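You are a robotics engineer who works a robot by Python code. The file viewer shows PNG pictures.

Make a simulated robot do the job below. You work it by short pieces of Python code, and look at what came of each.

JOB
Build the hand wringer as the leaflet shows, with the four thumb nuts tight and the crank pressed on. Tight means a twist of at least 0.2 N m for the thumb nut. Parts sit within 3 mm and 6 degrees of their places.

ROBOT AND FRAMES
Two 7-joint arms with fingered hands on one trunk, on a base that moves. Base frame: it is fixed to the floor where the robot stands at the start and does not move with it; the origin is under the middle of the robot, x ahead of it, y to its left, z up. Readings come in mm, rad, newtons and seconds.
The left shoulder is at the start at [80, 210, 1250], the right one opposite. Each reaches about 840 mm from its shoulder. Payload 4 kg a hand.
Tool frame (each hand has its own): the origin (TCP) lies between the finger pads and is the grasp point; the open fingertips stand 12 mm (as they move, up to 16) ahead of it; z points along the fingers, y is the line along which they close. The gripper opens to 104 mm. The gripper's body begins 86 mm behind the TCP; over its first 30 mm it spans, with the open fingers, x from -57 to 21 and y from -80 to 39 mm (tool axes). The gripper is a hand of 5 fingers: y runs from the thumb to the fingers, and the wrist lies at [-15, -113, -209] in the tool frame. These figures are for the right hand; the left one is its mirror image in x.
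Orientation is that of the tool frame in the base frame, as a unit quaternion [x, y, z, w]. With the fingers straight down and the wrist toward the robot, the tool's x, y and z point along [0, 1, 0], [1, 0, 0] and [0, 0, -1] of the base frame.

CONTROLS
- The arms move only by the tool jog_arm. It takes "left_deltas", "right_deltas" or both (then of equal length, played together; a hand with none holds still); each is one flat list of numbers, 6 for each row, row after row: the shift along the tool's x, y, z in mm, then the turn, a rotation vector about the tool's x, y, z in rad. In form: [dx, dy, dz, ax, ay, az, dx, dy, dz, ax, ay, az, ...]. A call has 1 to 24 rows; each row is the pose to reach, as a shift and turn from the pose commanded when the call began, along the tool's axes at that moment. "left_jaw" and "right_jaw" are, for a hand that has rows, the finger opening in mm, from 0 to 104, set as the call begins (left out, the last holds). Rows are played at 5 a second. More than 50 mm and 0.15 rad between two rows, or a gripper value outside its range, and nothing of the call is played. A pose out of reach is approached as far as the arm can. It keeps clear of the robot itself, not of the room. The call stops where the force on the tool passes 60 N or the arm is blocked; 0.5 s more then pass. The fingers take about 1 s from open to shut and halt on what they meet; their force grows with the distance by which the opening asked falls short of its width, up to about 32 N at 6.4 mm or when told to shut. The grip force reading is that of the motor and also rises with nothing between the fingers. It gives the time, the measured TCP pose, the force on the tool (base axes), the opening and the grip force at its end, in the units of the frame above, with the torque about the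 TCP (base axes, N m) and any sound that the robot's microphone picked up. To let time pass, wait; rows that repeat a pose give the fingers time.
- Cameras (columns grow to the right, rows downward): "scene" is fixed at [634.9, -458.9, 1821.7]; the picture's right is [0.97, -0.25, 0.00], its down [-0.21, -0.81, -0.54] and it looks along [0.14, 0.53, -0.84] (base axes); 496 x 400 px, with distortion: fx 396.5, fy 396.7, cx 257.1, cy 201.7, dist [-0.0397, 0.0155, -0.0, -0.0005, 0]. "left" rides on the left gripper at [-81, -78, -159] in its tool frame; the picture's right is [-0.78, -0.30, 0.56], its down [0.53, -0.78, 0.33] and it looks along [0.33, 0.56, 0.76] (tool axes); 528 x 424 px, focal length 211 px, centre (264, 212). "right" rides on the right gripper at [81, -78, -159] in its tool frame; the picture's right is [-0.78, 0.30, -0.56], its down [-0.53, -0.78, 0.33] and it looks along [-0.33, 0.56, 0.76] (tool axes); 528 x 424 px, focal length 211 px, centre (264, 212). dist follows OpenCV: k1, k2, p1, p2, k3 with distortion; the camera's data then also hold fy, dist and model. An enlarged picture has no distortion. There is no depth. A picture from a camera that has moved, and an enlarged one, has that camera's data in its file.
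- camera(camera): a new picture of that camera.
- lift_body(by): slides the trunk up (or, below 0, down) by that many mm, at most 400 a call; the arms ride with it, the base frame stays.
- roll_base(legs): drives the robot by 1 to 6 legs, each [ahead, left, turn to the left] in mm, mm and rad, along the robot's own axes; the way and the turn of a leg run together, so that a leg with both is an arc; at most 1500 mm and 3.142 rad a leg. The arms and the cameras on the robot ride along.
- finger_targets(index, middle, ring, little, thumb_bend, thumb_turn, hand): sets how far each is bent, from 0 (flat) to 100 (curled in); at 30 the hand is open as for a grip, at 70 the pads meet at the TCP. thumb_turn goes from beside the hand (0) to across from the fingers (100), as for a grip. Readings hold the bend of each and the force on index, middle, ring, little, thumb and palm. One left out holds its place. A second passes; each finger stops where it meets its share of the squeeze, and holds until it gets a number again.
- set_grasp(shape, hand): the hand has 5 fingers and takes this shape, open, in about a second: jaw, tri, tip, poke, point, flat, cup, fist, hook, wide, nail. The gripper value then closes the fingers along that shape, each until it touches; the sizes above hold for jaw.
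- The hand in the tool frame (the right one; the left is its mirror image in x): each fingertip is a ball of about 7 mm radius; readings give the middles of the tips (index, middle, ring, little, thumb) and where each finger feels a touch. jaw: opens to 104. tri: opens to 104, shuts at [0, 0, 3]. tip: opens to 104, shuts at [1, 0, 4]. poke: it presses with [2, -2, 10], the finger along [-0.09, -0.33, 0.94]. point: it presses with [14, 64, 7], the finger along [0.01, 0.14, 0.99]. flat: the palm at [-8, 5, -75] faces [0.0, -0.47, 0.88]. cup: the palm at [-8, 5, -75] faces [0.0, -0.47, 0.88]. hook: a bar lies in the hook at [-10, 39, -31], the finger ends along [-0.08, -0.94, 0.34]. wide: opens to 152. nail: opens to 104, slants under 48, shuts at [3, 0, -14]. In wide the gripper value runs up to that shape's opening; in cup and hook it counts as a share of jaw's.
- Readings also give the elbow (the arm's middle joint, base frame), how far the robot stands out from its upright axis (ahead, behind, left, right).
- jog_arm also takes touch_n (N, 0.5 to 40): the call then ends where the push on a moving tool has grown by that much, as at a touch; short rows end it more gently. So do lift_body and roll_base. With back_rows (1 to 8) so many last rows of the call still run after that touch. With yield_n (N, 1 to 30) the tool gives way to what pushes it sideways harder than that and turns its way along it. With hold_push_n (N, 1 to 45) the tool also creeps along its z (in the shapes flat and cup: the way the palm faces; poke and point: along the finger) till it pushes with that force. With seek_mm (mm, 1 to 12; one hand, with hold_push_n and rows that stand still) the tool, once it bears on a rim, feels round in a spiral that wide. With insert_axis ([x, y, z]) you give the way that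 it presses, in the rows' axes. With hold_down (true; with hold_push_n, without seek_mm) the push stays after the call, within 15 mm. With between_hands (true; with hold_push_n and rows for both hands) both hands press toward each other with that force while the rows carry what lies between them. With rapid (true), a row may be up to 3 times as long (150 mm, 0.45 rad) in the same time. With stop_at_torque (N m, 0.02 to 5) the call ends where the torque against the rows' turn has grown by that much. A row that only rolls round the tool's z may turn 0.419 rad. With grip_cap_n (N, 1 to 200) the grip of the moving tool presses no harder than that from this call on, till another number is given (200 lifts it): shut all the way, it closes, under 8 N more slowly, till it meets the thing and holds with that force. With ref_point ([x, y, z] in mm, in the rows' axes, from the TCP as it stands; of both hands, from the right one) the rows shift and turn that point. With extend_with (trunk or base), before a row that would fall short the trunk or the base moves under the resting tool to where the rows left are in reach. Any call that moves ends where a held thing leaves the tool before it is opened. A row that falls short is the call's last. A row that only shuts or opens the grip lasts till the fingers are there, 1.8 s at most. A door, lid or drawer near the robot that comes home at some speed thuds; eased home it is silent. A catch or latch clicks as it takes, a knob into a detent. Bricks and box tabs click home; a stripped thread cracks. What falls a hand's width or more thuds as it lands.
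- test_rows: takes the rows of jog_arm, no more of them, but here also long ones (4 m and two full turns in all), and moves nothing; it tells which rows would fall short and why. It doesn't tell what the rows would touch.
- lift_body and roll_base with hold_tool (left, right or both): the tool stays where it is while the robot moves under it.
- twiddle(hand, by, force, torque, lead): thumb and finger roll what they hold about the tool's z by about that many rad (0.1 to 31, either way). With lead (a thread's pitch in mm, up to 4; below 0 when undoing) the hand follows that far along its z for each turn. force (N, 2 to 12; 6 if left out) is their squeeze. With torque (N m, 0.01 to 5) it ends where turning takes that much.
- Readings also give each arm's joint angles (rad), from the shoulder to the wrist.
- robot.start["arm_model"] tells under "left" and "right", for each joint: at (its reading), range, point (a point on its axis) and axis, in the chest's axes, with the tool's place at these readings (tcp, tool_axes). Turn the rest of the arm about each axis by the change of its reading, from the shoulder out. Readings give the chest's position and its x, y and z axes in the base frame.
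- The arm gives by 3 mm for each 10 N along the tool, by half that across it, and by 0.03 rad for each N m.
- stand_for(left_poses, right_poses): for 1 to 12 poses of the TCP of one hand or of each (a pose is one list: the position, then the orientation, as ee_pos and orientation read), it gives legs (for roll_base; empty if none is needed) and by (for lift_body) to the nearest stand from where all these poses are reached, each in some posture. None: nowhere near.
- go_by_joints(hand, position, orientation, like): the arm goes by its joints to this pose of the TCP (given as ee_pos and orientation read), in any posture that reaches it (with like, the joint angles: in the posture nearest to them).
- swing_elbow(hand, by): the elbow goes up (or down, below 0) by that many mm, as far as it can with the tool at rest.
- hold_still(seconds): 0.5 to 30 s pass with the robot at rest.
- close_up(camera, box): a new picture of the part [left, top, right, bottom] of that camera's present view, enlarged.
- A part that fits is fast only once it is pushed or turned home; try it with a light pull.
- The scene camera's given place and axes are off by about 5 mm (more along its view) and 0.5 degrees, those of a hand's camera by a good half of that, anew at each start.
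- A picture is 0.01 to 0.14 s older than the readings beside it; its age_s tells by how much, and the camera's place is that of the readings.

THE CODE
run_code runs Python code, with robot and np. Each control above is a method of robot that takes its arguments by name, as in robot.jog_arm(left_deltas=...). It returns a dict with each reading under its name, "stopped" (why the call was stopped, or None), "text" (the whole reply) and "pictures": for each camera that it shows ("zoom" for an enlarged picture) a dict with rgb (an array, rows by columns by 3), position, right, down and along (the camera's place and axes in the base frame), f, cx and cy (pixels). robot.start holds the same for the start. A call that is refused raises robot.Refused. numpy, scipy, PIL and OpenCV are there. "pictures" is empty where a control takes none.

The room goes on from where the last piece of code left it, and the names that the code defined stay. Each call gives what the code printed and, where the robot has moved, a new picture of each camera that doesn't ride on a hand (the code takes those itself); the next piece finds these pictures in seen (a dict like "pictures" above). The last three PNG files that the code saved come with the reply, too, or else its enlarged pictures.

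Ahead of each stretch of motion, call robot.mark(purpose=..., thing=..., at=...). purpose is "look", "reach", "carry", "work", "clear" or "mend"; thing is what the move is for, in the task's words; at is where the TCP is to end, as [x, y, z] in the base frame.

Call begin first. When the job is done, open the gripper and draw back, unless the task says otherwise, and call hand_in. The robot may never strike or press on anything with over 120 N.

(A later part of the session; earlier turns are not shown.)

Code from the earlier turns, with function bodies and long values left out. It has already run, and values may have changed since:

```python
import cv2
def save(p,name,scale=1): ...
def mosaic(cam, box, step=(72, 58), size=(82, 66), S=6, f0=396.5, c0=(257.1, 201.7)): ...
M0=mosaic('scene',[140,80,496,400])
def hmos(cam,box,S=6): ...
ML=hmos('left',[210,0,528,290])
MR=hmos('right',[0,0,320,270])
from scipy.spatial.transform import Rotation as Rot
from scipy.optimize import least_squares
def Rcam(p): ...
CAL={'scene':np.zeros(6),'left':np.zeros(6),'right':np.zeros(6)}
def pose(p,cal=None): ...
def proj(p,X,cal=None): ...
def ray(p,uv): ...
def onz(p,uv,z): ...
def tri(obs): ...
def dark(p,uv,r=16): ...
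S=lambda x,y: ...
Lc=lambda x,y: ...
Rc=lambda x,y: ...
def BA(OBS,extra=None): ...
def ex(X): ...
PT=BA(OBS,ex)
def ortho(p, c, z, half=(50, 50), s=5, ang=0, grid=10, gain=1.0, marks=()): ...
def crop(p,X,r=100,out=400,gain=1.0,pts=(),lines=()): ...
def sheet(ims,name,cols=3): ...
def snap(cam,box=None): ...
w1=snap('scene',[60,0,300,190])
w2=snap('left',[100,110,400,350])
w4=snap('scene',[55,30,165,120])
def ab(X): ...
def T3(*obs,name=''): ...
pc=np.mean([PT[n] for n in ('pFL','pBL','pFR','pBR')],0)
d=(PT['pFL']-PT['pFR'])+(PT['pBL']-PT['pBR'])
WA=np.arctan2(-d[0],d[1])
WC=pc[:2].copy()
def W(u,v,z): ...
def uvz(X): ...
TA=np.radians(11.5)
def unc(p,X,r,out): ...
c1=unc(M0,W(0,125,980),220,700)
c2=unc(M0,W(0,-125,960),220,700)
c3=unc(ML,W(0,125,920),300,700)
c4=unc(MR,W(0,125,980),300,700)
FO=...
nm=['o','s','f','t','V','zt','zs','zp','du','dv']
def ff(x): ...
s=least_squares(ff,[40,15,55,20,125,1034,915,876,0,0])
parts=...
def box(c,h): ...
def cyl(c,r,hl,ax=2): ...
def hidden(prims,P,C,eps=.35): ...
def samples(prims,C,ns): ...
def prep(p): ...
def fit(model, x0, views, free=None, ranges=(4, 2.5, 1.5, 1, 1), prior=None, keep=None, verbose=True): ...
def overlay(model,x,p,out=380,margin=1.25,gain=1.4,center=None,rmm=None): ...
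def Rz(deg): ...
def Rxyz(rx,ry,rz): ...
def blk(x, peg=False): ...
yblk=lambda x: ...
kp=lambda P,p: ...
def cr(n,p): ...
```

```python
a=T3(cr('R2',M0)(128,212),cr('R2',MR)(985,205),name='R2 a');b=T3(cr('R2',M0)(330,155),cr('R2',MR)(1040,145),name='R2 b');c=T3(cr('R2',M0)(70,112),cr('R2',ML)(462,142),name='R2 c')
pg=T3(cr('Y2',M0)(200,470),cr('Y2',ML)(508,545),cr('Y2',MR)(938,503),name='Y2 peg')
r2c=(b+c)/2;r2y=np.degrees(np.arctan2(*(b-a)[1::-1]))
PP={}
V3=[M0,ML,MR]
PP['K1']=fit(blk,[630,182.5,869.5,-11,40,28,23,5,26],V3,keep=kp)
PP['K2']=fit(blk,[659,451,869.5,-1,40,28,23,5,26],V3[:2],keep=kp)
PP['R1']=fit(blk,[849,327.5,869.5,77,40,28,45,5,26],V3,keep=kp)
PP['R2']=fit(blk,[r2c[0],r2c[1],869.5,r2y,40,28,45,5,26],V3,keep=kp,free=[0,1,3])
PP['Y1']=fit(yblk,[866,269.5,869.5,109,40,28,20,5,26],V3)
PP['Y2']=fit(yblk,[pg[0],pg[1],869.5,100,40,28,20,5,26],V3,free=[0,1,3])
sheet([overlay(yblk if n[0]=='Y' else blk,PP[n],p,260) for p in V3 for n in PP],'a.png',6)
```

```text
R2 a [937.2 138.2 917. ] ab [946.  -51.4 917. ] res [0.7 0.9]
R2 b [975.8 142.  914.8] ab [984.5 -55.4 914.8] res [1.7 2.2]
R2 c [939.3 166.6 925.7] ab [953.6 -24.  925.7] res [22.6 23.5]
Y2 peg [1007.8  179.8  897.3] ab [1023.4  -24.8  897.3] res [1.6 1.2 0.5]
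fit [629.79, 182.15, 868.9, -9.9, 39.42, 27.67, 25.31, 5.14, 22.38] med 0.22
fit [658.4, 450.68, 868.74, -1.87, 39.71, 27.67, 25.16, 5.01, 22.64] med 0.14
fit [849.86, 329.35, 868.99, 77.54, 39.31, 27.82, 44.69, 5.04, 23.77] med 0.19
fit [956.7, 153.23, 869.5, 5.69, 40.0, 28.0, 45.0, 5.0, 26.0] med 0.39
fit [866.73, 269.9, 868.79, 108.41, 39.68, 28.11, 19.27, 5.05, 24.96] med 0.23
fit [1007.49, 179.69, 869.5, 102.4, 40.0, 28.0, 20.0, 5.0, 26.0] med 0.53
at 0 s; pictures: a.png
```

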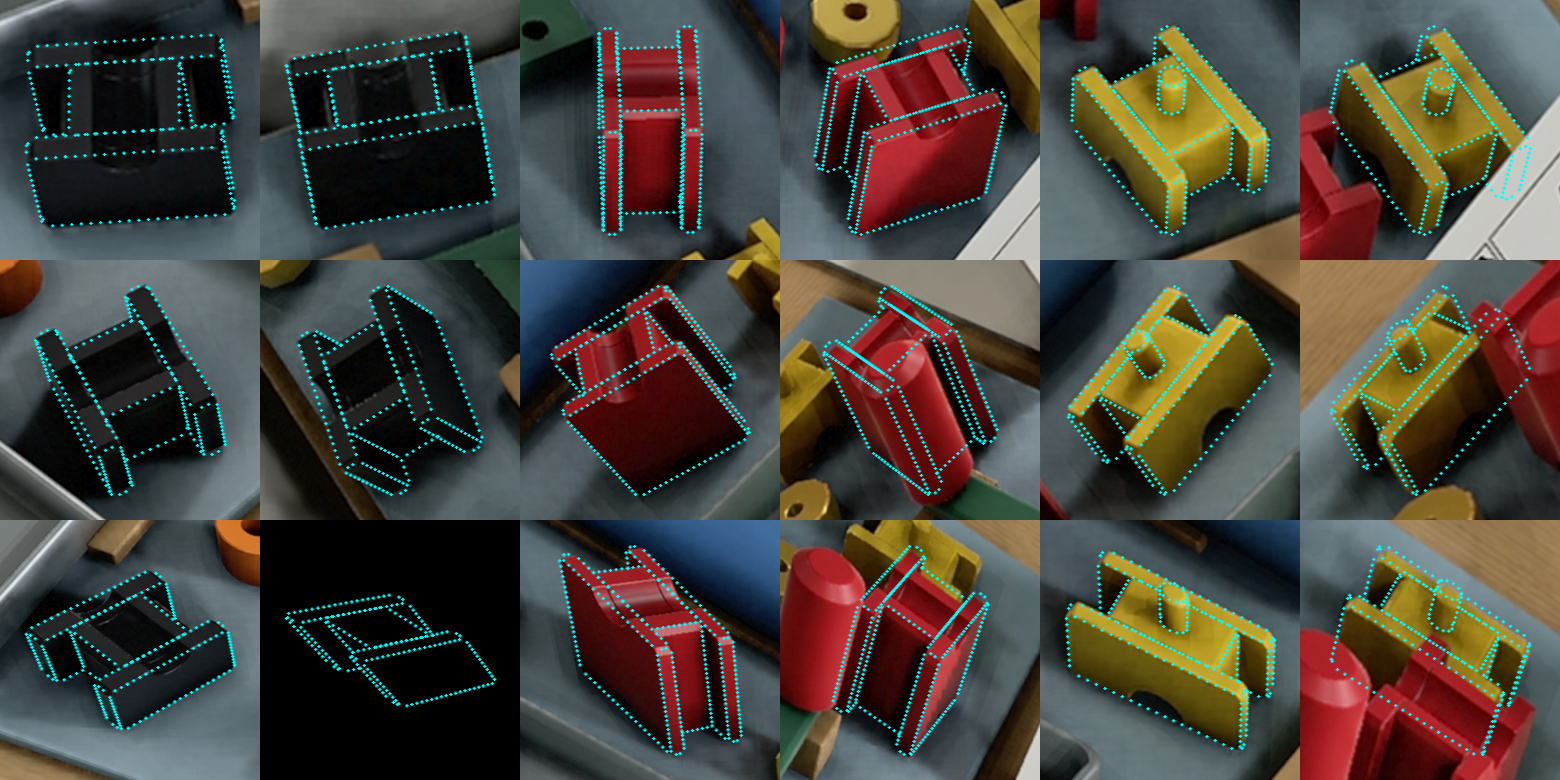

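```python
ZM=869.0
def tray(x):
    X,Y,Z,yaw,l,w,h,rx,ry=x
    pr=[box((0,s*(w/2-1),h/2),(l/2-3,1,h/2)) for s in(-1,1)]+[box((s*(l/2-1),0,h/2),(1,w/2-3,h/2)) for s in(-1,1)]+[box((0,0,1),(l/2-3,w/2-3,1))]
    return pr,Rxyz(rx,ry,yaw),np.array([X,Y,Z])
c=[T3(S(206,528),Lc(803,1308),name='tray FL'),T3(S(594,391),Lc(476,980),Rc(270,352),name='tray BL'),T3(S(663,506),Lc(623,835),Rc(588,524),name='tray BR'),T3(S(266,662),Lc(1013,1129),Rc(183,980),name='tray FR')]
m=np.mean(c,0);print(m)
PP['tray']=fit(tray,[m[0],m[1],ZM,11.3,226,94,m[2]-ZM,0,0],V3,free=range(7))
def roller(x):
    X,Y,Z,yaw,l,r,e1,e2,rs,ry=x   # axis local x; e1 at +x end, e2 at -x end
    return [cyl((0,0,0),r,l/2,0),cyl((l/2+e1/2,0,0),rs,e1/2,0),cyl((-l/2-e2/2,0,0),rs,e2/2,0)],Rxyz(0,ry,yaw),np.array([X,Y,Z])
b1=T3(S(914,490),Lc(544,652),Rc(865,421),name='blue R');b2=T3(S(684,153),Lc(160,1055),name='blue L')
c1_=T3(S(1053,479),Lc(506,567),Rc(983,377),name='cream R');c2_=T3(S(790,117),Lc(116,986),name='cream L')
print(np.linalg.norm(b1-b2),np.linalg.norm(c1_-c2_))
m=(b1+b2)/2;yw=np.degrees(np.arctan2(*(b2-b1)[1::-1]))
PP['blue']=fit(roller,[*m,yw,216,22,32,32,6,0],V3,ranges=(6,4,2.5,1.5,1),free=range(9))
d=(c2_-c1_)/np.linalg.norm(c2_-c1_);m=c2_-d*140;yw=np.degrees(np.arctan2(d[1],d[0]))
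PP['cream']=fit(roller,[*m,yw,216,22,32,np.linalg.norm(c1_-c2_)-248,6,0],V3,ranges=(6,4,2.5,1.5,1),free=range(9))
def board(x):
    X,Y,Z,yaw,l,w,h,rx,ry,hr=x  # Z is top
    return [box((0,0,-h/2),(l/2,w/2,h/2))]+[cyl((s*75,0,0),hr,.05) for s in(-1,1)],Rxyz(rx,ry,yaw),np.array([X,Y,Z])
m=(PT['hB0']+PT['hB1'])/2;PP['bB']=fit(board,[*m,10.6,186,40,8,0,0,5],V3,ranges=(2.5,1.5,1,1))
m=(PT['hA0']+PT['hA1'])/2;PP['bA']=fit(board,[*m,10.5,186,40,8,15,0,5],V3,ranges=(2.5,1.5,1,1))
def plate(x):
    X,Y,Z,yaw,l,w,h,rx,ry,hr,bl,bw,bh=x
    return [box((0,0,-h/2),(l/2,w/2,h/2)),box((0,0,bh/2),(bl/2,bw/2,bh/2))]+[cyl((s*125,t*28,0),hr,.05) for s in(-1,1) for t in(-1,1)],Rxyz(rx,ry,yaw),np.array([X,Y,Z])
m=np.mean([PT['hT%d'%i] for i in(1,2,3,4)],0);PP['plate']=fit(plate,[*m,13.5,280,76,11,0,0,4,140,18,16],V3)
sheet([overlay(md,PP[n],p,400,1.05) for p in (M0,ML) for n,md in (('tray',tray),('blue',roller),('bA',board),('plate',plate))],'a.png',4)
```

```text
tray FL [576.4 297.1 890.4] ab [624.1 176.2 890.4] res [2.6 3.9]
tray BL [794.4 340.3 889.6] ab [846.3 175.1 889.6] res [2.  2.  6.9]
tray BR [811.8 252.3 889.6] ab [845.7  85.4 889.6] res [2.3 1.7 2.5]
tray FR [594.4 208.4 887.5] ab [624.   85.7 887.5] res [0.7 2.  1.5]
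[694.2 274.5 889.3]
fit [693.67, 274.79, 868.67, 11.12, 226.95, 95.5, 21.79, 0.0, 0.0] med 0.28
blue R [943.7 230.9 889.9] ab [970.8  38.1 889.9] res [0.9 1.7 2.6]
blue L [889.6 506.9 890.2] ab [972.8 319.4 890.2] res [1.2 1.2]
cream R [1017.3  220.1  889.4] ab [1040.8   12.8  889.4] res [0.5 0.8 1.2]
cream L [958.2 519.3 891.5] ab [1042.5  317.9  891.5] res [1. 1.]
281.26455030106433 305.0566949177718
fit [916.48, 368.3, 890.05, 101.14, 214.23, 21.92, 34.63, 33.31, 5.92, 0.0] med 0.19
fit [985.39, 381.77, 889.72, 101.13, 215.79, 21.97, 34.1, 56.69, 5.88, 0.0] med 0.19
fit [809.35, 203.68, 878.15, 10.59, 185.85, 39.9, 9.32, 0.24, 0.11, 4.72] med 0.08
fit [720.13, 116.13, 884.06, 10.43, 185.69, 39.98, 9.75, 17.63, 0.35, 4.7] med 0.13
fit [701.47, 383.32, 880.36, 13.48, 279.39, 76.17, 11.27, -0.04, 0.02, 3.83, 138.21, 17.88, 19.02] med 0.13
at 0 s; pictures: a.png
```

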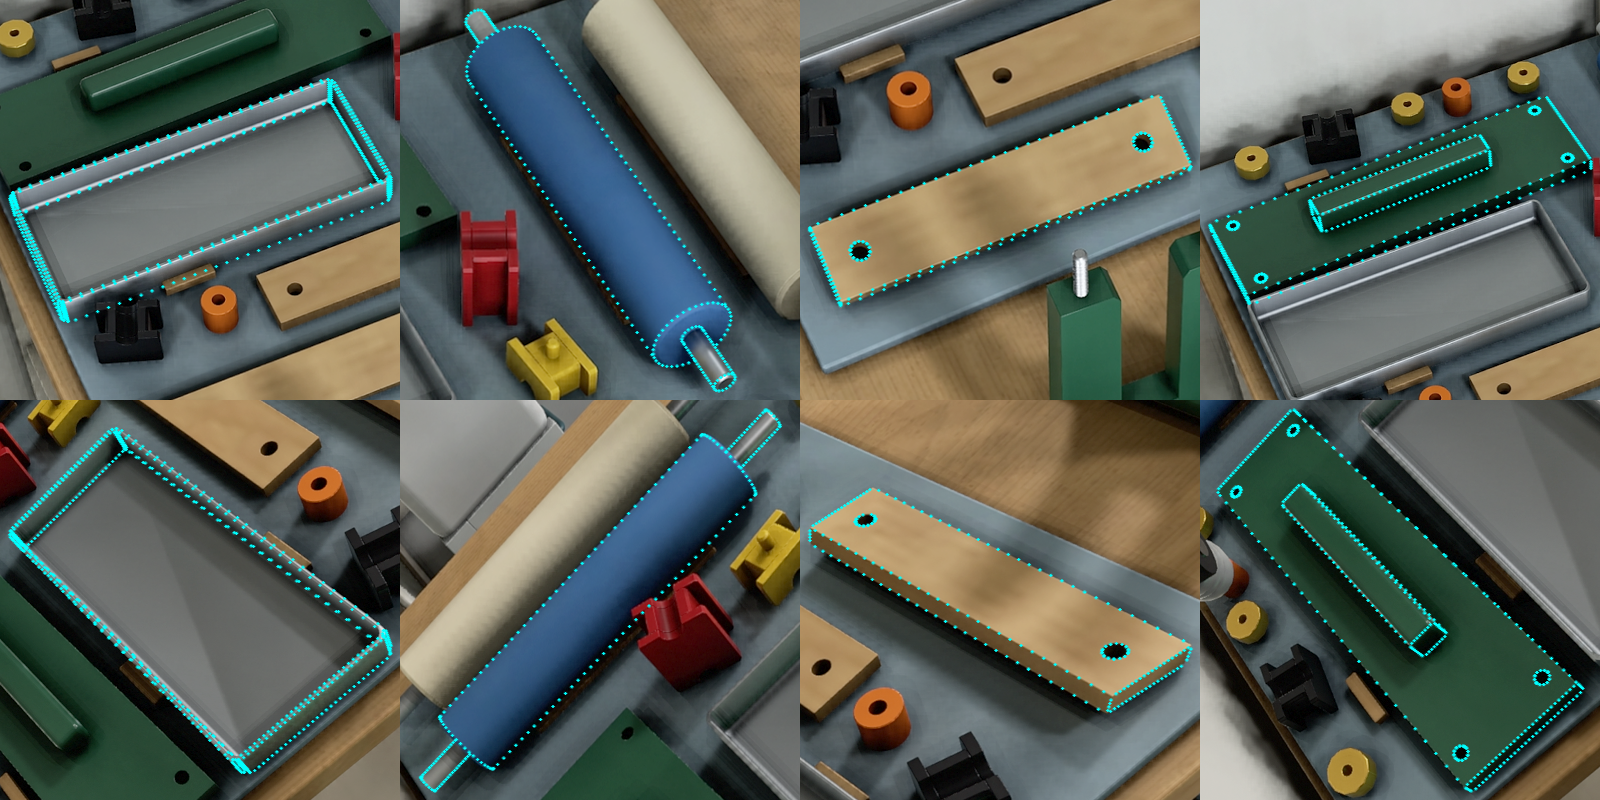

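```python
def puck(x):
    X,Y,Z,r,h,hr,rx,ry=x
    return [cyl((0,0,h/2),r,h/2),cyl((0,0,h),hr,.05)],Rxyz(rx,ry,0),np.array([X,Y,Z])
for n,X,vs in (('N1',PT['nN1'],V3[:2]),('N2',PT['nN2'],V3[:2]),('N4',PT['nN4'],V3)):
    PP[n]=fit(puck,[X[0],X[1],ZM,13,15,3,0,0],vs,free=range(6),ranges=(2.5,1.5,1,1))
X=onz(*S(575,215),884);PP['N3']=fit(puck,[X[0],X[1],ZM,13,15,3,0,0],[M0],free=[0,1],ranges=(2.5,1.5,1,1))
X=PT['hO1'];PP['O1']=fit(puck,[X[0],X[1],ZM,11,21.5,4,0,0],V3,free=range(6),ranges=(2.5,1.5,1,1))
X=onz(*S(484,235),890.5);PP['O2']=fit(puck,[X[0],X[1],ZM,*PP['O1'][3:]],[M0],free=[0,1],ranges=(2.5,1.5,1,1))
hub=T3(S(796,633),Lc(768,623),Rc(909,643),name='hub top');hd=T3(S(896,541),Lc(655,502),Rc(983,474),name='handle top')
def crank(x):
    X,Y,Z,yaw,L,rh,hh,ta,wa,rk,hk,rx,ry=x # origin: hub mouth
    return [cyl((0,0,hh/2),rh,hh/2),box((L/2,0,hh-ta/2),(L/2,wa/2,ta/2)),cyl((L,0,hh+hk/2),rk,hk/2)],Rxyz(rx,ry,yaw),np.array([X,Y,Z])
PP['crank']=fit(crank,[hub[0],hub[1],ZM,np.degrees(np.arctan2(*(hd-hub)[1::-1])),np.linalg.norm((hd-hub)[:2]),12,hub[2]-ZM,6,14,10,hd[2]-hub[2],0,0],V3,ranges=(2.5,1.5,1,1))
T3(S(388,640),Rc(337,857),name='chock1 a');T3(S(446,616),Lc(853,981),Rc(428,797),name='chock1 b')
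for uv in((632,1176),(680,1226)): X=onz(*Lc(*uv),877);print('chock2',ab(X))
for n in PP: print(n,ab(PP[n][:3]),round(PP[n][3]-11.5,1))
# finger joints of the left hand
st=robot.start
def Rq(q): return Rot.from_quat(q).as_matrix()
Pl=np.array(st['left_ee_pos']);Rl=Rq(st['left_orientation'])
def ontool(p,uv,P,R,xx):
    C,d=ray(p,uv);c=(C-P)@R;d=d@R;return c+d*(xx-c[0])/d[0]
for n,uv,xx in (('iMCP',(1268,955),-18),('iPIP',(1343,1058),-17),('iDIP',(1387,1105),-15),('itip',(1415,1124),-6),('mPIP',(1393,1001),1),('mDIP',(1421,1066),3),('tIP',(1069,1133),-8),('tMCP',(1069,1052),-5),('ttip',(1073,1168),0),('tbase',(1075,940),-5)):
    print(n,ontool(w4,(np.array(uv)-[845,678])/1.6,Pl,Rl,xx))
sheet([overlay(crank,PP['crank'],p,400,1.1) for p in V3],'a.png',3)
```

```text
fit [595.88, 441.29, 868.83, 12.59, 15.31, 2.96, 0.0, 0.0] med 0.14
fit [721.38, 467.2, 869.39, 12.6, 14.86, 2.96, 0.0, 0.0] med 0.19
fit [958.65, 202.12, 867.71, 12.56, 16.14, 2.84, 0.0, 0.0] med 0.24
fit [816.39, 478.11, 869.0, 13.0, 15.0, 3.0, 0.0, 0.0] med 0.29
fit [687.12, 185.57, 869.16, 10.91, 21.16, 3.98, 0.0, 0.0] med 0.15
fit [760.86, 469.36, 869.0, 10.91, 21.16, 3.98, 0.0, 0.0] med 0.10
hub top [855.5 154.8 893.5] ab [869.1 -18.9 893.5] res [2.  1.8 1.9]
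handle top [907.8 164.7 941.2] ab [922.4 -19.6 941.2] res [0.1 1.6 1.7]
fit [857.5, 155.1, 868.14, 10.72, 53.5, 12.63, 24.91, 6.86, 13.75, 10.32, 45.89, 0.06, -1.33] med 0.23
chock1 a [657.4 219.7 870.2] ab [688.   84.3 870.2] res [1.7 3.1]
chock1 b [687.4 216.6 879.5] ab [716.8  75.2 879.5] res [5.2 5.6 7.3]
chock2 [719.2 185.8 877. ]
chock2 [687.3 186.1 877. ]
K1 [653.5  52.9 868.9] -21.4
K2 [735.  310.4 868.7] -13.4
R1 [898.5 153.3 869. ] 66.0
R2 [968.  -40.6 869.5] -5.8
Y1 [903.1  91.7 868.8] 96.9
Y2 [1023.1  -24.8  869.5] 90.9
tray [734.5 131.  868.7] -0.4
blue [971.5 178.2 890. ] 89.6
cream [1041.7  177.7  889.7] 89.6
bB [833.7  38.2 878.2] -0.9
bA [728.8 -29.8 884.1] -1.1
plate [763.8 235.8 880.4] 2.0
N1 [671.9 313.6 868.8] 1.1
N2 [800.  314.  869.4] 1.1
N4 [979.7   6.9 867.7] 1.1
N3 [895.3 305.7 869. ] 1.5
O1 [710.3  44.9 869.2] -0.6
O2 [839.2 308.2 869. ] -0.6
crank [871.2 -19.  868.1] -0.8
iMCP [-18.   34.6 -83. ]
iPIP [-17.   46.4 -37.9]
iDIP [-15.   55.1 -14.1]
itip [-6.  61.1  3.3]
mPIP [  1.   66.1 -43.8]
mDIP [  3.   68.3 -13.8]
tIP [ -8.  -51.2 -18.3]
tMCP [ -5.  -40.5 -48.4]
ttip [  0.  -57.2   2.9]
tbase [ -5.  -24.  -90.2]
at 0 s; pictures: a.png
```

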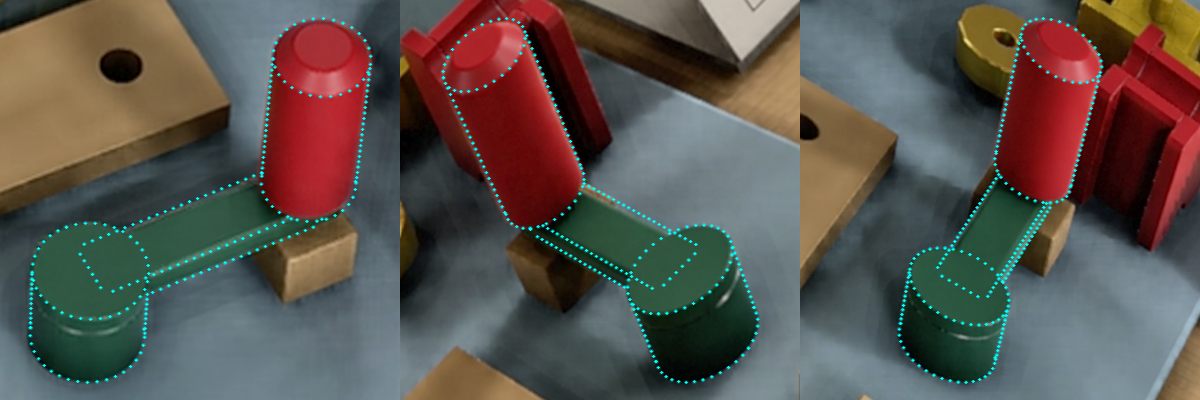

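```python
AM=robot.start['arm_model']
def AB(a,b,z): return np.array([a*np.cos(TA)-b*np.sin(TA),a*np.sin(TA)+b*np.cos(TA),z])
R0=np.array([[0,1,0],[1,0,0],[0,0,-1.]])
def ori(psi,pitch=0,roll=0):
    # psi: direction of tool y from the table's depth axis; pitch>0: wrist sinks back, fingers point toward tool +y; roll about tool y
    return Rz(np.degrees(TA)+psi)@R0@Rot.from_euler('XY',[-pitch,roll],degrees=True).as_matrix()
def fk(h,q):
    m=AM[h];R=np.eye(3);t=np.zeros(3);pts=[];axs=[]
    for i in range(7):
        p=np.array(m['point'][i]);a=np.array(m['axis'][i]);a=a/np.linalg.norm(a)
        pts.append(R@p+t);axs.append(R@a)
        r=Rot.from_rotvec(a*(q[i]-m['at'][i])).as_matrix();t=t+R@(p-r@p);R=R@r
    return R@np.array(m['tcp'])+t,R@np.array(m['tool_axes']).T,np.array(pts),np.array(axs)
for h in('left','right'):
    _,_,p,_=fk(h,AM[h]['at']);print(np.linalg.norm(p[3]-p[1]),np.linalg.norm(p[5]-p[3]))
def ik(h,P,R,stand,q0=None,el=None):
    a,b,hd,z=stand;Rb=Rz(np.degrees(TA)+hd);o=AB(a,b,z);Pc=Rb.T@(P-o);Rc_=Rb.T@R
    m=AM[h];rg=np.array(m['range']);q=np.clip(np.array(m['at'] if q0 is None else q0,float),rg[:,0]+.05,rg[:,1]-.05)
    mid=rg.mean(1);half=(rg[:,1]-rg[:,0])/2
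    for it in range(60):
        p,r,pts,axs=fk(h,q);e=np.r_[(Pc-p)/300,Rot.from_matrix(Rc_@r.T).as_rotvec()]
        J=np.vstack([np.cross(axs,p-pts).T/300,axs.T]);Jp=J.T@np.linalg.inv(J@J.T+2e-3*np.eye(6))
        g=-((q-mid)/half)**5*.6
        dq=Jp@e+(np.eye(7)-np.linalg.pinv(J)@J)@g*(it<45);dq*=min(1,.3/np.abs(dq).max());q=np.clip(q+dq,rg[:,0],rg[:,1])
    return q,np.linalg.norm(e[:3])*300+np.linalg.norm(e[3:])*300,ab(Rb@pts[3]+o),(half-np.abs(q-mid)).min(),np.linalg.norm(pts[5]-pts[1])
PW=np.degrees(WA-TA)
tests={'tray+':(AB(734,131,886),ori(90)),'trayP':(W(0,0,892),ori(PW)),'K1':(AB(653,53,886),ori(69)),'K1-':(AB(653,53,886),ori(-111)),'K2':(AB(735,310,886),ori(77,10)),
'N1':(AB(672,314,880),ori(90)),'N3':(AB(895,306,880),ori(80)),'cream':(AB(1042,178,892),ori(0,20)),'R1':(AB(898,153,905),ori(-24)),'R2':(AB(968,-41,905),ori(84)),'Y2':(AB(1023,-25,882),ori(0)),
'L+':(W(0,125,1060),ori(PW+90)),'L-':(W(0,125,1060),ori(PW-90)),'R+':(W(0,-125,1060),ori(PW+90)),'R-':(W(0,-125,1060),ori(PW-90)),'L+lo':(W(0,125,980),ori(PW+90)),'R+lo':(W(0,-125,980),ori(PW+90)),'nutR':(W(28,-125,1060),ori(PW)),'nutL':(W(-28,125,1060),ori(PW))}
for stand in((310,-130,0,1250),(310,40,0,1200)):
    print(stand)
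    for n,(P,R) in tests.items():
        o=''
        for h in('left','right'):
            q,e,el,mg,dd=ik(h,P,R,stand);o+=' | %s err %3.0f el %s mg %.2f d %.0f'%(h[0],e,np.round(el),mg,dd)
        print('%6s'%n,o)
```

```text
300.68596575164594 300.622321193886
300.6865643822484 300.6876452400397
(310, -130, 0, 1250)
 tray+  | l err   0 el [ 449.  -75. 1000.] mg 0.39 d 372 | r err   0 el [ 517. -167. 1043.] mg 0.73 d 533
 trayP  | l err   0 el [ 589.   19. 1036.] mg 0.42 d 445 | r err   0 el [ 358. -354.  951.] mg 0.50 d 274
    K1  | l err   0 el [ 312.  -92. 1014.] mg 0.50 d 291 | r err   0 el [ 454. -269.  966.] mg 0.68 d 402
   K1-  | l err   0 el [ 465.  330. 1106.] mg 0.61 d 365 | r err  65 el [ 527.  -88. 1170.] mg 0.00 d 599
    K2  | l err   0 el [418. 107. 953.] mg 0.51 d 361 | r err 318 el [ 562. -103. 1194.] mg 0.00 d 599
    N1  | l err   0 el [411.  96. 951.] mg 0.33 d 338 | r err 145 el [ 531.  -87. 1180.] mg 0.00 d 599
    N3  | l err   0 el [ 567.  175. 1030.] mg 0.49 d 514 | r err 722 el [ 631. -169. 1279.] mg 0.00 d 599
 cream  | l err   0 el [ 563.  201. 1040.] mg 0.81 d 530 | r err 593 el [ 588. -118. 1245.] mg 0.00 d 599
    R1  | l err   0 el [ 512.  256. 1042.] mg 0.86 d 456 | r err 398 el [ 585. -116. 1246.] mg 0.00 d 599
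    R2  | l err 182 el [ 656.  -44. 1196.] mg 0.00 d 599 | r err 178 el [ 672. -261. 1197.] mg 0.00 d 599
    Y2  | l err   0 el [ 638.  118. 1090.] mg 0.63 d 554 | r err 120 el [ 638. -195. 1174.] mg 0.00 d 599
    L+  | l err   0 el [ 660.    2. 1350.] mg 0.06 d 487 | r err   0 el [ 525.  -86. 1328.] mg 0.24 d 362
    L-  | l err   0 el [ 648.  205. 1173.] mg 0.69 d 396 | r err   0 el [ 432.  -46. 1221.] mg 0.26 d 446
    R+  | l err 545 el [ 439. -201. 1350.] mg 0.00 d 599 | r err   0 el [ 652. -260. 1366.] mg 0.14 d 392
    R-  | l err   0 el [ 656.  -34. 1179.] mg 0.75 d 525 | r err   0 el [ 528.  -87. 1177.] mg 0.59 d 328
  L+lo  | l err   0 el [ 424. -207. 1162.] mg 0.23 d 491 | r err   0 el [ 571. -504. 1077.] mg 0.61 d 366
  R+lo  | l err 542 el [ 457. -206. 1320.] mg 0.00 d 599 | r err   0 el [ 442. -616. 1140.] mg 0.49 d 396
  nutR  | l err   0 el [ 626. -102. 1228.] mg 0.43 d 539 | r err   0 el [ 601. -131. 1257.] mg 0.46 d 263
  nutL  | l err   0 el [ 678.  142. 1289.] mg 0.40 d 307 | r err   0 el [ 365.  -84. 1097.] mg 0.28 d 266
(310, 40, 0, 1200)
 tray+  | l err   0 el [ 422.  -26. 1084.] mg 0.48 d 418 | r err   0 el [ 539. -136.  943.] mg 0.39 d 422
 trayP  | l err   0 el [ 562.   23. 1106.] mg 0.39 d 578 | r err   0 el [ 480. -100.  923.] mg 0.32 d 280
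    K1  | l err   0 el [ 313.   16. 1024.] mg 0.07 d 379 | r err   0 el [ 415. -149.  902.] mg 0.30 d 285
   K1-  | l err   0 el [ 579.  421. 1047.] mg 0.72 d 351 | r err   0 el [ 387.  125. 1149.] mg 0.27 d 458
    K2  | l err   0 el [427. 129. 927.] mg 0.37 d 336 | r err   0 el [504. -23. 967.] mg 0.82 d 486
    N1  | l err   0 el [417.  81. 953.] mg 0.33 d 296 | r err   0 el [514. -18. 975.] mg 0.63 d 491
    N3  | l err   0 el [581. 180. 981.] mg 0.32 d 489 | r err 169 el [ 632.   -3. 1158.] mg 0.00 d 599
 cream  | l err   0 el [ 597.  323. 1000.] mg 0.99 d 503 | r err  47 el [ 620.   -5. 1109.] mg 0.00 d 599
    R1  | l err   0 el [ 583.  404. 1034.] mg 0.83 d 424 | r err   0 el [ 520.   60. 1062.] mg 0.71 d 544
    R2  | l err 530 el [ 583.   24. 1241.] mg 0.00 d 599 | r err   0 el [ 671. -133. 1111.] mg 0.21 d 591
    Y2  | l err   0 el [ 659.  154. 1113.] mg 0.16 d 593 | r err   0 el [ 611.  -37. 1053.] mg 0.66 d 550
    L+  | l err 284 el [ 505.  -19. 1270.] mg 0.00 d 599 | r err   0 el [ 611.  -23. 1334.] mg 0.09 d 381
    L-  | l err   0 el [ 681.  209. 1155.] mg 0.66 d 487 | r err   0 el [ 499.  105. 1161.] mg 0.41 d 367
    R+  | l err 956 el [ 330.   -2. 1358.] mg 0.00 d 599 | r err   3 el [ 648. -250. 1326.] mg 0.00 d 502
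    R-  | l err 387 el [ 510.  -15. 1277.] mg 0.00 d 599 | r err   0 el [ 651.  -35. 1153.] mg 0.65 d 359
  L+lo  | l err 253 el [ 521.  -19. 1228.] mg 0.00 d 599 | r err  13 el [ 636.   -6. 1221.] mg 0.00 d 374
  R+lo  | l err 935 el [ 362.  -10. 1353.] mg 0.00 d 599 | r err 194 el [ 532. -379. 1038.] mg 0.00 d 501
  nutR  | l err 510 el [ 417.  -42. 1274.] mg 0.00 d 599 | r err   0 el [ 680. -133. 1255.] mg 0.37 d 363
  nutL  | l err   0 el [ 665.  146. 1253.] mg 0.32 d 452 | r err   0 el [ 502.  106. 1219.] mg 0.30 d 218
at 0 s; pictures: none, as the robot has not moved
```

```python
w5=snap('scene',[0,270,170,400]);w6=snap('right',[0,215,260,424]);w7=snap('left',[290,200,528,424])
sheet([cv2.resize(w['rgb'],None,fx=1.3,fy=1.3,interpolation=cv2.INTER_CUBIC) for w in (w5,w6,w7)],'a.png',3)
def PQ(P,R): return [*map(float,P),*map(float,Rot.from_matrix(R).as_quat())]
lp=[PQ(*tests[n]) for n in ('tray+','trayP','K1-','K2','N1','N3','cream','R1','Y2','L-','R-','nutR')]
r=robot.stand_for(left_poses=lp);print(r['text'])
```

```text
legs: [[300.0, 0.0, 0.0], [0.0, 0.0, -0.524]]
by: 0.0
at 0 s; pictures: scene
```

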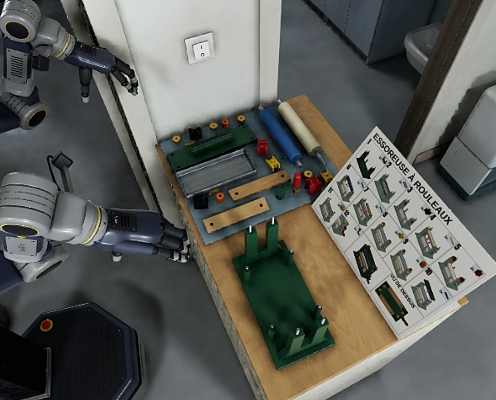

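View /workdir/runs/start0/a.png

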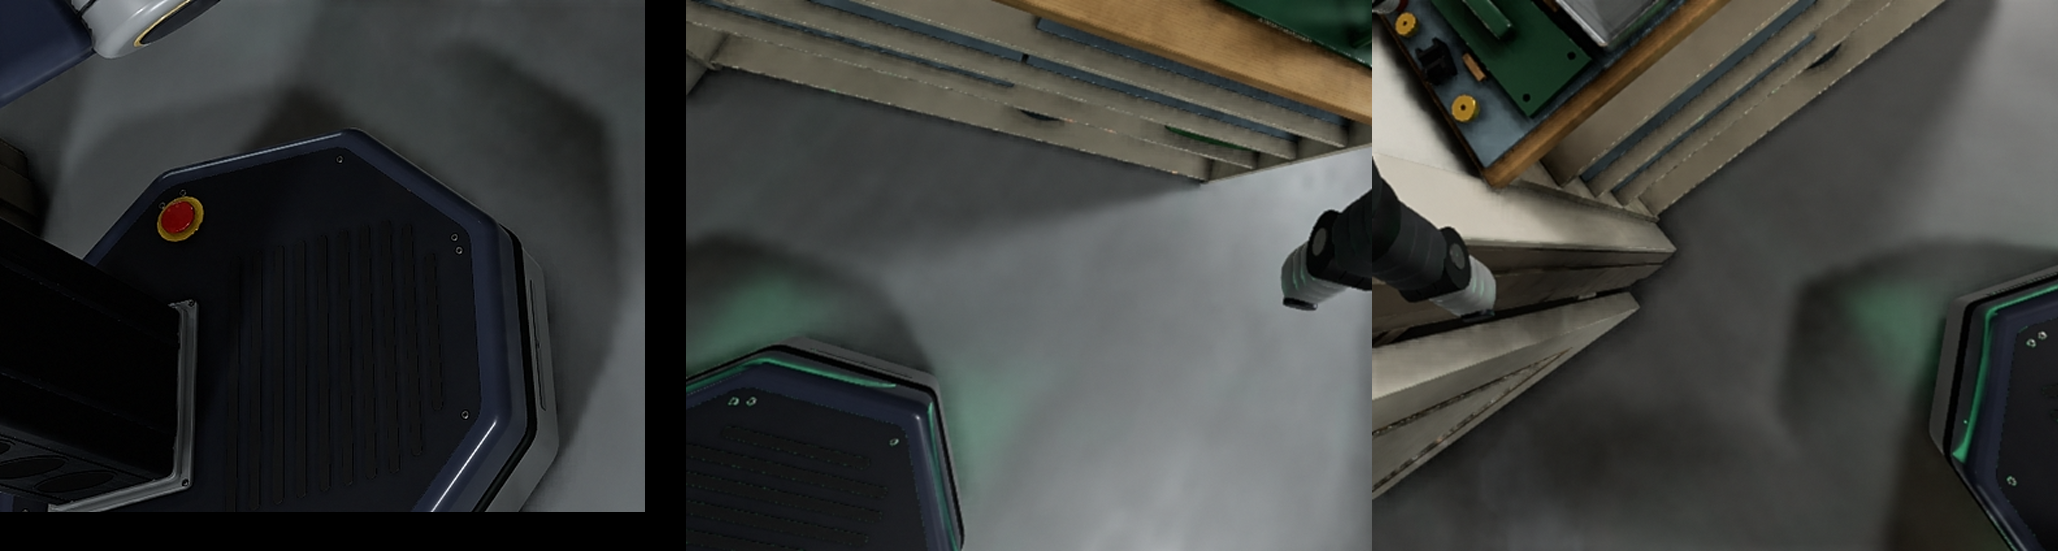

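```python
T3((w5,np.array([545,270])/1.3),(w6,np.array([805-686,338])/1.3),(w7,np.array([1945-1372,303])/1.3),name='base FL')
T3((w5,np.array([558,437])/1.3),(w6,np.array([933-686,373])/1.3),name='base FR')
print(ab(onz(w6,np.array([1203-686,182])/1.3,0)),ab(onz(w7,np.array([1658-1372,217])/1.3,0)))
tests.update({'R2':(AB(968,-41,905),ori(-96,0,20)),'plate':(AB(764,236,892),ori(92)),'bB':(AB(834,38,876),ori(89)),'bA':(AB(729,-30,882),ori(89)),'bBP':(W(58,0,955),ori(PW)),'bFP':(W(-58,0,955),ori(PW))})
print(ab(ori(-96,0,20)[:,2]*100),ab(ori(0,20)[:,2]*100))
for stand in((290,-140,0,1270),(290,-100,-15,1270),(290,-70,-25,1300)):
    print(stand);o=''
    for n,(P,R) in tests.items():
        q,e,el,mg,dd=ik('left',P,R,stand);o+='%s e%.0f el%s mg%.2f d%.0f; '%(n,e,np.round(el).astype(int),mg,dd)
    print(o)
```

```text
base FL [246.6 106.2   3.5] ab [262.8  54.9   3.5] res [4.4 5.7 2.8]
base FR [257.2 -91.5  63. ] ab [ 233.8 -141.    63. ] res [1.3 1. ]
[ 613.4 -500.4    0. ] [620.  334.9   0. ]
[ 34.   -3.6 -94. ] [ 34.2   0.  -94. ]
(290, -140, 0, 1270)
tray+ e0 el[440 -36 998] mg0.32 d397; trayP e0 el[ 553   15 1041] mg0.50 d455; K1 e0 el[ 310  -93 1024] mg0.52 d313; K1- e0 el[ 452  311 1114] mg0.59 d393; K2 e0 el[410 105 975] mg0.57 d390; N1 e0 el[401  93 973] mg0.40 d367; N3 e0 el[ 561  175 1068] mg0.59 d542; cream e0 el[ 564  185 1077] mg0.60 d558; R1 e0 el[ 505  236 1063] mg0.91 d483; R2 e0 el[ 626  122 1128] mg0.37 d580; Y2 e0 el[ 627   89 1122] mg0.40 d577; L+ e0 el[ 648   -1 1352] mg0.08 d494; L- e0 el[ 624  196 1181] mg0.69 d412; R+ e542 el[ 434 -210 1362] mg0.00 d599; R- e0 el[ 635  -39 1188] mg0.77 d531; L+lo e0 el[ 421 -214 1184] mg0.30 d500; R+lo e547 el[ 448 -215 1332] mg0.00 d599; nutR e0 el[ 611 -103 1229] mg0.47 d539; nutL e0 el[ 656  148 1287] mg0.44 d314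; plate e0 el[485  34 996] mg0.36 d425; bB e0 el[ 518  -80 1057] mg0.40 d508; bA e0 el[ 413 -170 1093] mg0.51 d443; bBP e0 el[ 627   18 1128] mg0.53 d474; bFP e0 el[ 645   18 1168] mg0.36 d402; 
(290, -100, -15, 1270)
tray+ e0 el[446  49 973] mg0.09 d354; trayP e0 el[ 563   11 1017] mg0.42 d440; K1 e65 el[422 167 982] mg0.00 d282; K1- e0 el[ 483  347 1145] mg0.34 d346; K2 e0 el[417  85 970] mg0.60 d346; N1 e0 el[410  78 970] mg0.42 d323; N3 e0 el[ 573  140 1020] mg0.52 d492; cream e0 el[ 564  183 1028] mg0.95 d510; R1 e0 el[ 518  198 1012] mg0.72 d434; R2 e0 el[ 640  180 1093] mg0.81 d531; Y2 e0 el[ 644  131 1079] mg0.81 d531; L+ e336 el[ 690  -17 1188] mg0.00 d465; L- e0 el[ 671  215 1179] mg0.74 d368; R+ e504 el[ 479 -198 1363] mg0.00 d599; R- e0 el[ 685  -25 1183] mg0.79 d506; L+lo e0 el[ 422 -210 1195] mg0.32 d476; R+lo e511 el[ 491 -204 1330] mg0.00 d599; nutR e0 el[ 655 -101 1241] mg0.41 d528; nutL e0 el[ 713  128 1307] mg0.37 d289; plate e0 el[486  56 979] mg0.27 d378; bB e0 el[ 520 -121 1073] mg0.51 d467; bA e0 el[ 413 -171 1108] mg0.54 d411; bBP e0 el[ 676   22 1127] mg0.43 d452; bFP e0 el[ 692   -1 1178] mg0.29 d392; 
(290, -70, -25, 1300)
tray+ e0 el[ 444   93 1000] mg0.07 d347; trayP e0 el[ 553   12 1029] mg0.47 d444; K1 e65 el[ 568  251 1079] mg0.00 d287; K1- e75 el[ 433   83 1000] mg0.00 d338; K2 e0 el[ 411   72 1002] mg0.71 d341; N1 e0 el[ 403   64 1004] mg0.54 d319; N3 e0 el[ 576  120 1031] mg0.59 d477; cream e0 el[ 566  153 1033] mg0.97 d498; R1 e0 el[ 526  139 1015] mg0.67 d419; R2 e0 el[ 643  188 1096] mg0.86 d513; Y2 e0 el[ 646  134 1080] mg0.91 d516; L+ e0 el[ 422 -210 1258] mg0.27 d456; L- e0 el[ 690  222 1186] mg0.78 d344; R+ e478 el[ 511 -197 1378] mg0.00 d599; R- e0 el[ 707  -19 1191] mg0.83 d493; L+lo e0 el[ 426 -200 1213] mg0.35 d469; R+lo e499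 el[ 518 -203 1346] mg0.00 d599; nutR e0 el[ 676 -102 1251] mg0.40 d522; nutL e0 el[ 747  108 1324] mg0.35 d278; plate e0 el[ 472   87 1001] mg0.27 d366; bB e0 el[ 517  -96 1072] mg0.47 d457; bA e0 el[ 412 -144 1110] mg0.50 d408; bBP e0 el[ 648   13 1089] mg0.39 d449; bFP e0 el[ 510   -9 1022] mg0.25 d396;
at 0 s; pictures: none, as the robot has not moved
```

```python
ST=dict(robot.start)
def upd(r,show=True,h='left'):
    ST.update({k_:v for k_,v in r.items() if k_ not in('pictures',)})
    if show:
        P=np.array(ST[h+'_ee_pos'])
        print('t',ST['clock'],'stop',r.get('stopped'),'| ab',ab(P),'uvz',uvz(P),'F',ST[h+'_ft_force'],'w',ST[h+'_grip_width'],'ff',ST[h+'_finger forces'],'el',np.round(ab(np.array(ST[h+'_elbow']))))
        for l in r['text'].split('\n'):
            key=l.split(':')[0]
            if not(key.startswith('left_') or key.startswith('right_') or key in('clock','trunk travel left (down, up)','robot x, y, heading','stands out','chest position','chest axes')) and l.strip(): print('  >',l)
    return r
tgt=AB(312,-175,0)[:2];th=TA
V=np.array([[np.sin(th),-(1-np.cos(th))],[1-np.cos(th),np.sin(th)]])/th
d=np.linalg.solve(V,tgt);print(d)
robot.mark(purpose='reach',thing='drip tray (drive up to the table)',at=list(map(float,AB(778,178,1168))))
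r=upd(robot.roll_base(legs=[[float(d[0]),float(d[1]),float(th)]]))
print(r['text']);print(ab(np.r_[r['robot x, y, heading'][:2],0]))
```

```text
[ 328.5 -143.1]
t 3.1 stop None | ab [ 779.2  175.6 1167.9] uvz [  20.8  473.2 1167.9] F [0.7, 0.2, 0.4] w 103.7 ff [0.0, 0.0, 0.0, 0.0, 0.0, 0.0] el [ 543.  255. 1114.]
clock: 3.1
left_ee_pos: [728.6, 327.4, 1167.9]
left_orientation: [0.634, 0.773, -0.002, -0.001]
left_ft_force: [0.7, 0.2, 0.4]
left_wrist_torque: [0.02, 0.02, 0.0]
left_grip_width: 103.7
left_gripper_force: 0.1
left_shape: jaw
left_bend: [30.0, 30.0, 30.0, 30.0, 30.0, 97.0]
left_finger forces: [0.0, 0.0, 0.0, 0.0, 0.0, 0.0]
left_fingertips: [[-6.0, 57.9, 3.2], [11.5, 58.8, 4.2], [27.3, 60.0, -0.3], [42.9, 56.8, -19.5], [0.1, -59.2, 2.1]]
left_joint angles: [0.948, 1.152, -0.499, 1.815, 0.906, -2.016, 0.19]
left_elbow: [481.2, 358.6, 1113.5]
right_ee_pos: [875.3, -112.6, 1194.4]
right_orientation: [0.634, 0.773, -0.002, 0.001]
right_ft_force: [-0.1, -1.1, -0.1]
right_wrist_torque: [-0.05, 0.0, 0.02]
right_grip_width: 103.4
right_gripper_force: 0.0
right_shape: jaw
right_bend: [30.0, 30.0, 30.0, 30.0, 30.0, 97.0]
right_finger forces: [0.1, 0.0, 0.0, 0.0, 0.0, 0.1]
right_fingertips: [[6.1, 58.0, 3.3], [-10.8, 59.2, 4.6], [-28.0, 58.8, -0.5], [-43.1, 57.3, -18.6], [0.1, -59.1, 2.4]]
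right_joint angles: [-0.661, 1.264, 0.504, 1.674, -0.761, -2.018, -0.312]
right_elbow: [636.6, -83.0, 1141.1]
trunk travel left (down, up): [-625.0, 215.0]
robot x, y, heading: [342.9, -111.9, 0.191]
stands out: [600.0, 270.0, 503.0, 299.0]
chest position: [344.3, -110.0, 1250.4]
chest axes: [[0.9805, 0.1966, -0.0028], [-0.1966, 0.9805, -0.0013], [0.0025, 0.0018, 1.0]]
[ 313.7 -178.     0. ]
at 3 s; pictures: scene
```

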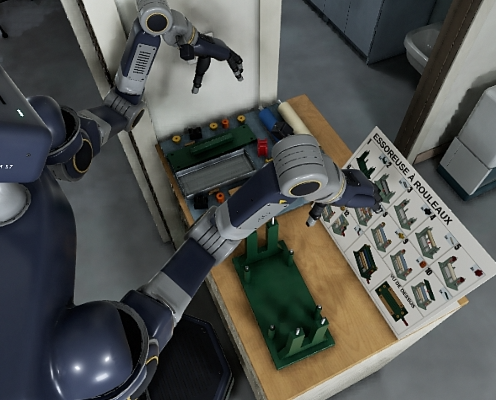

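```python
def frame(x):
    X,Y,Z,yaw,o,s,t,zt,zs,pl,pw,rp,zsh=x[:13]
    pr=[box((0,0,5),(pw,pl,5))]
    for sv in(-1,1):
        for su in(-1,1):
            pr.append(box((su*(o+s)/2,sv*125,(zt+zs)/2),((o-s)/2,t/2,(zt-zs)/2)))
            pr.append(cyl((su*28,sv*125,zt+15),3,15))
            pr.append(cyl((su*58,sv*75,(zsh+10)/2),rp,(zsh-10)/2));pr.append(cyl((su*58,sv*75,zsh+6),4,6))
        pr.append(box((0,sv*125,(zs+10)/2),(o,t/2,(zs-10)/2)))
    return pr,Rz(yaw),np.array([X,Y,Z])
def fkeep(P,p): return ~((np.abs(P[:,0])>20)&(np.abs(P[:,1])>110)&(np.abs(P[:,1])<140)&(P[:,2]<52))
PP['frame']=fit(frame,[WC[0],WC[1],865.2,np.degrees(WA),40,13.6,15,163.3,49.6,150,75,7,81],V3,keep=fkeep,ranges=(2,1.2,1))
PP['Y2']=fit(yblk,[*PP['Y2'][:2],868.5,PP['Y2'][3],*PP['Y1'][4:]],V3,free=[0,1,2,3])
PP['R2']=fit(blk,[*PP['R2'][:2],868.5,PP['R2'][3],*PP['R1'][4:]],V3,free=[0,1,2,3],keep=kp)
MD={'frame':frame,'tray':tray,'blue':roller,'cream':roller,'bA':board,'bB':board,'plate':plate,'crank':crank}
for n in PP:
    if n not in MD: MD[n]={'K':blk,'R':blk,'Y':yblk,'N':puck,'O':puck}[n[0]]
def edge_search(p,Xw,Tw,rg):
    uv=proj(p,Xw);tg=proj(p,Xw+.1*Tw)-uv;tg/=np.linalg.norm(tg,axis=1,keepdims=True)+1e-12;nr=np.c_[-tg[:,1],tg[:,0]]
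    C,Rc_=pose(p);dist=np.linalg.norm(Xw-C,axis=1);sc=p['f']/dist;rp=max(rg*np.median(sc),2.5)
    H,Wd=p['rgb'].shape[:2];ok=(uv[:,0]>rp)&(uv[:,0]<Wd-rp)&(uv[:,1]>rp)&(uv[:,1]<H-rp)&((Xw-C)@Rc_[:,2]>20)
    idx=np.nonzero(ok)[0];ss=np.arange(-rp-1,rp+1.01,.5);g=prep(p);prof=0
    for o in(-1.5,0,1.5):
        q=(uv[idx,None]+ss[None,:,None]*nr[idx,None]+o*tg[idx,None]).astype(np.float32);prof=prof+cv2.remap(g,q[...,0],q[...,1],cv2.INTER_LINEAR)/3
    gr=np.linalg.norm(prof[:,2:]-prof[:,:-2],axis=2);s2=ss[1:-1]
    b=(gr*np.exp(-.5*(s2/rp)**2)).argmax(1);ar=np.arange(len(b));good=(b>0)&(b<len(s2)-1);b=np.clip(b,1,len(s2)-2)
    for _ in range(2): b=np.clip(b+(gr[ar,b+1]>gr[ar,b]).astype(int)-(gr[ar,b-1]>gr[ar,b]).astype(int),1,len(s2)-2)
    y0,y1,y2=gr[ar,b-1],gr[ar,b],gr[ar,b+1];off=np.clip(.5*(y0-y2)/np.minimum(y0-2*y1+y2,-1e-6),-1,1)*.5
    w=np.clip(y1/15,0,1)*good*(y1>2.5)
    return idx,uv[idx]+(s2[b]+off)[:,None]*nr[idx],nr[idx],w,sc[idx]
def scene_pts(p,names):
    C=pose(p)[0];Xs=[];Ts=[];ms={n:MD[n](PP[n]) for n in names}
    for n,(pr,R,t) in ms.items():
        P,T=samples(pr,(C-t)@R,[])
        if n=='frame': k_=fkeep(P,p);P,T=P[k_],T[k_]
        Xs.append(P@R.T+t);Ts.append(T@R.T)
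    X=np.vstack(Xs);T=np.vstack(Ts);ok=np.ones(len(X),bool)
    for n,(pr,R,t) in ms.items(): ok&=~hidden(pr,(X-t)@R,(C-t)@R)
    return X[ok],T[ok]
def locate(p,names=None,ranges=(4,2.5,1.5,1,.8),sig=(3,3,3,.01,.01,.01)):
    # returns a copy of the picture with its own pose fitted to the known scene
    names=list(PP) if names is None else names
    C0,R0_=pose(p);q=dict(p);q['cam']='none';CAL['none']=np.zeros(6);v=np.zeros(6);sig=np.array(sig)
    def setp(v):
        R=Rot.from_rotvec(v[3:]).as_matrix()@R0_;q['position']=C0+v[:3];q['right'],q['down'],q['along']=R.T
    setp(v);prep(p);q['g']=p['g'];X,T=scene_pts(q,names)
    for rg in ranges:
        setp(v);idx,m,nr,w,sc=edge_search(q,X,T,rg)
        def f(y): setp(y*sig);return np.r_[w*((proj(q,X[idx])-m)*nr).sum(1)/sc,y*.3]
        s=least_squares(f,v/sig,loss='cauchy',f_scale=max(.2,rg/4),max_nfev=15);v=s.x*sig
    setp(v);e=np.abs(s.fun[:-6][w>0]);q['dv']=v;q['raw']=p
    print('locate',p['cam'],'dC',v[:3],'dR mrad',v[3:]*1000,'n',len(e),'inl %.2f'%(e<.25).mean())
    return q
def showall(p,names=None,scale=.6,gain=1.2):
    X,T=scene_pts(p,list(PP) if names is None else names);im=cv2.resize((255*(p['rgb']/255.)**(1/gain)).astype(np.uint8),None,fx=scale,fy=scale,interpolation=cv2.INTER_AREA)
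    ok=(X-pose(p)[0])@pose(p)[1][:,2]>20
    for q in proj(p,X[ok])*scale:
        if abs(q).max()<5000: cv2.circle(im,(int(q[0]*16),int(q[1]*16)),10,(0,255,255),-1,cv2.LINE_AA,4)
    return im
def hview(h,box=(0,0,528,424),S=3):
    w,hh=int(528/S),int(424/S)
    p=mosaic(h,list(box),step=(w-8,hh-8),size=(w,hh),S=S,f0=210.8,c0=(264,212));p['cam']=h;p['tcp']=np.array(ST[h+'_ee_pos']);p['Rt']=Rq(ST[h+'_orientation']);return p
VL1=hview('left');VR1=hview('right')
LL1=locate(VL1);LR1=locate(VR1)
sheet([showall(LL1,scale=.55),showall(LR1,scale=.55)],'a.png',2)
```

```text
fit [771.99, -144.19, 864.5, 7.89, 40.83, 13.63, 15.37, 164.58, 51.1, 149.75, 74.05, 6.82, 81.82] med 0.25
fit [1008.66, 180.14, 868.08, 101.54, 39.68, 28.11, 19.27, 5.05, 24.96] med 0.28
fit [956.57, 153.38, 868.21, 6.13, 39.31, 27.82, 44.69, 5.04, 23.77] med 0.25
locate left dC [0.4 1.6 0.1] dR mrad [-0.1 -1.5 -2. ] n 4148 inl 0.35
locate right dC [ 0.9 -0.2 -0.3] dR mrad [-1.1 -0.8 -0.2] n 2590 inl 0.41
at 3 s; pictures: a.png
```

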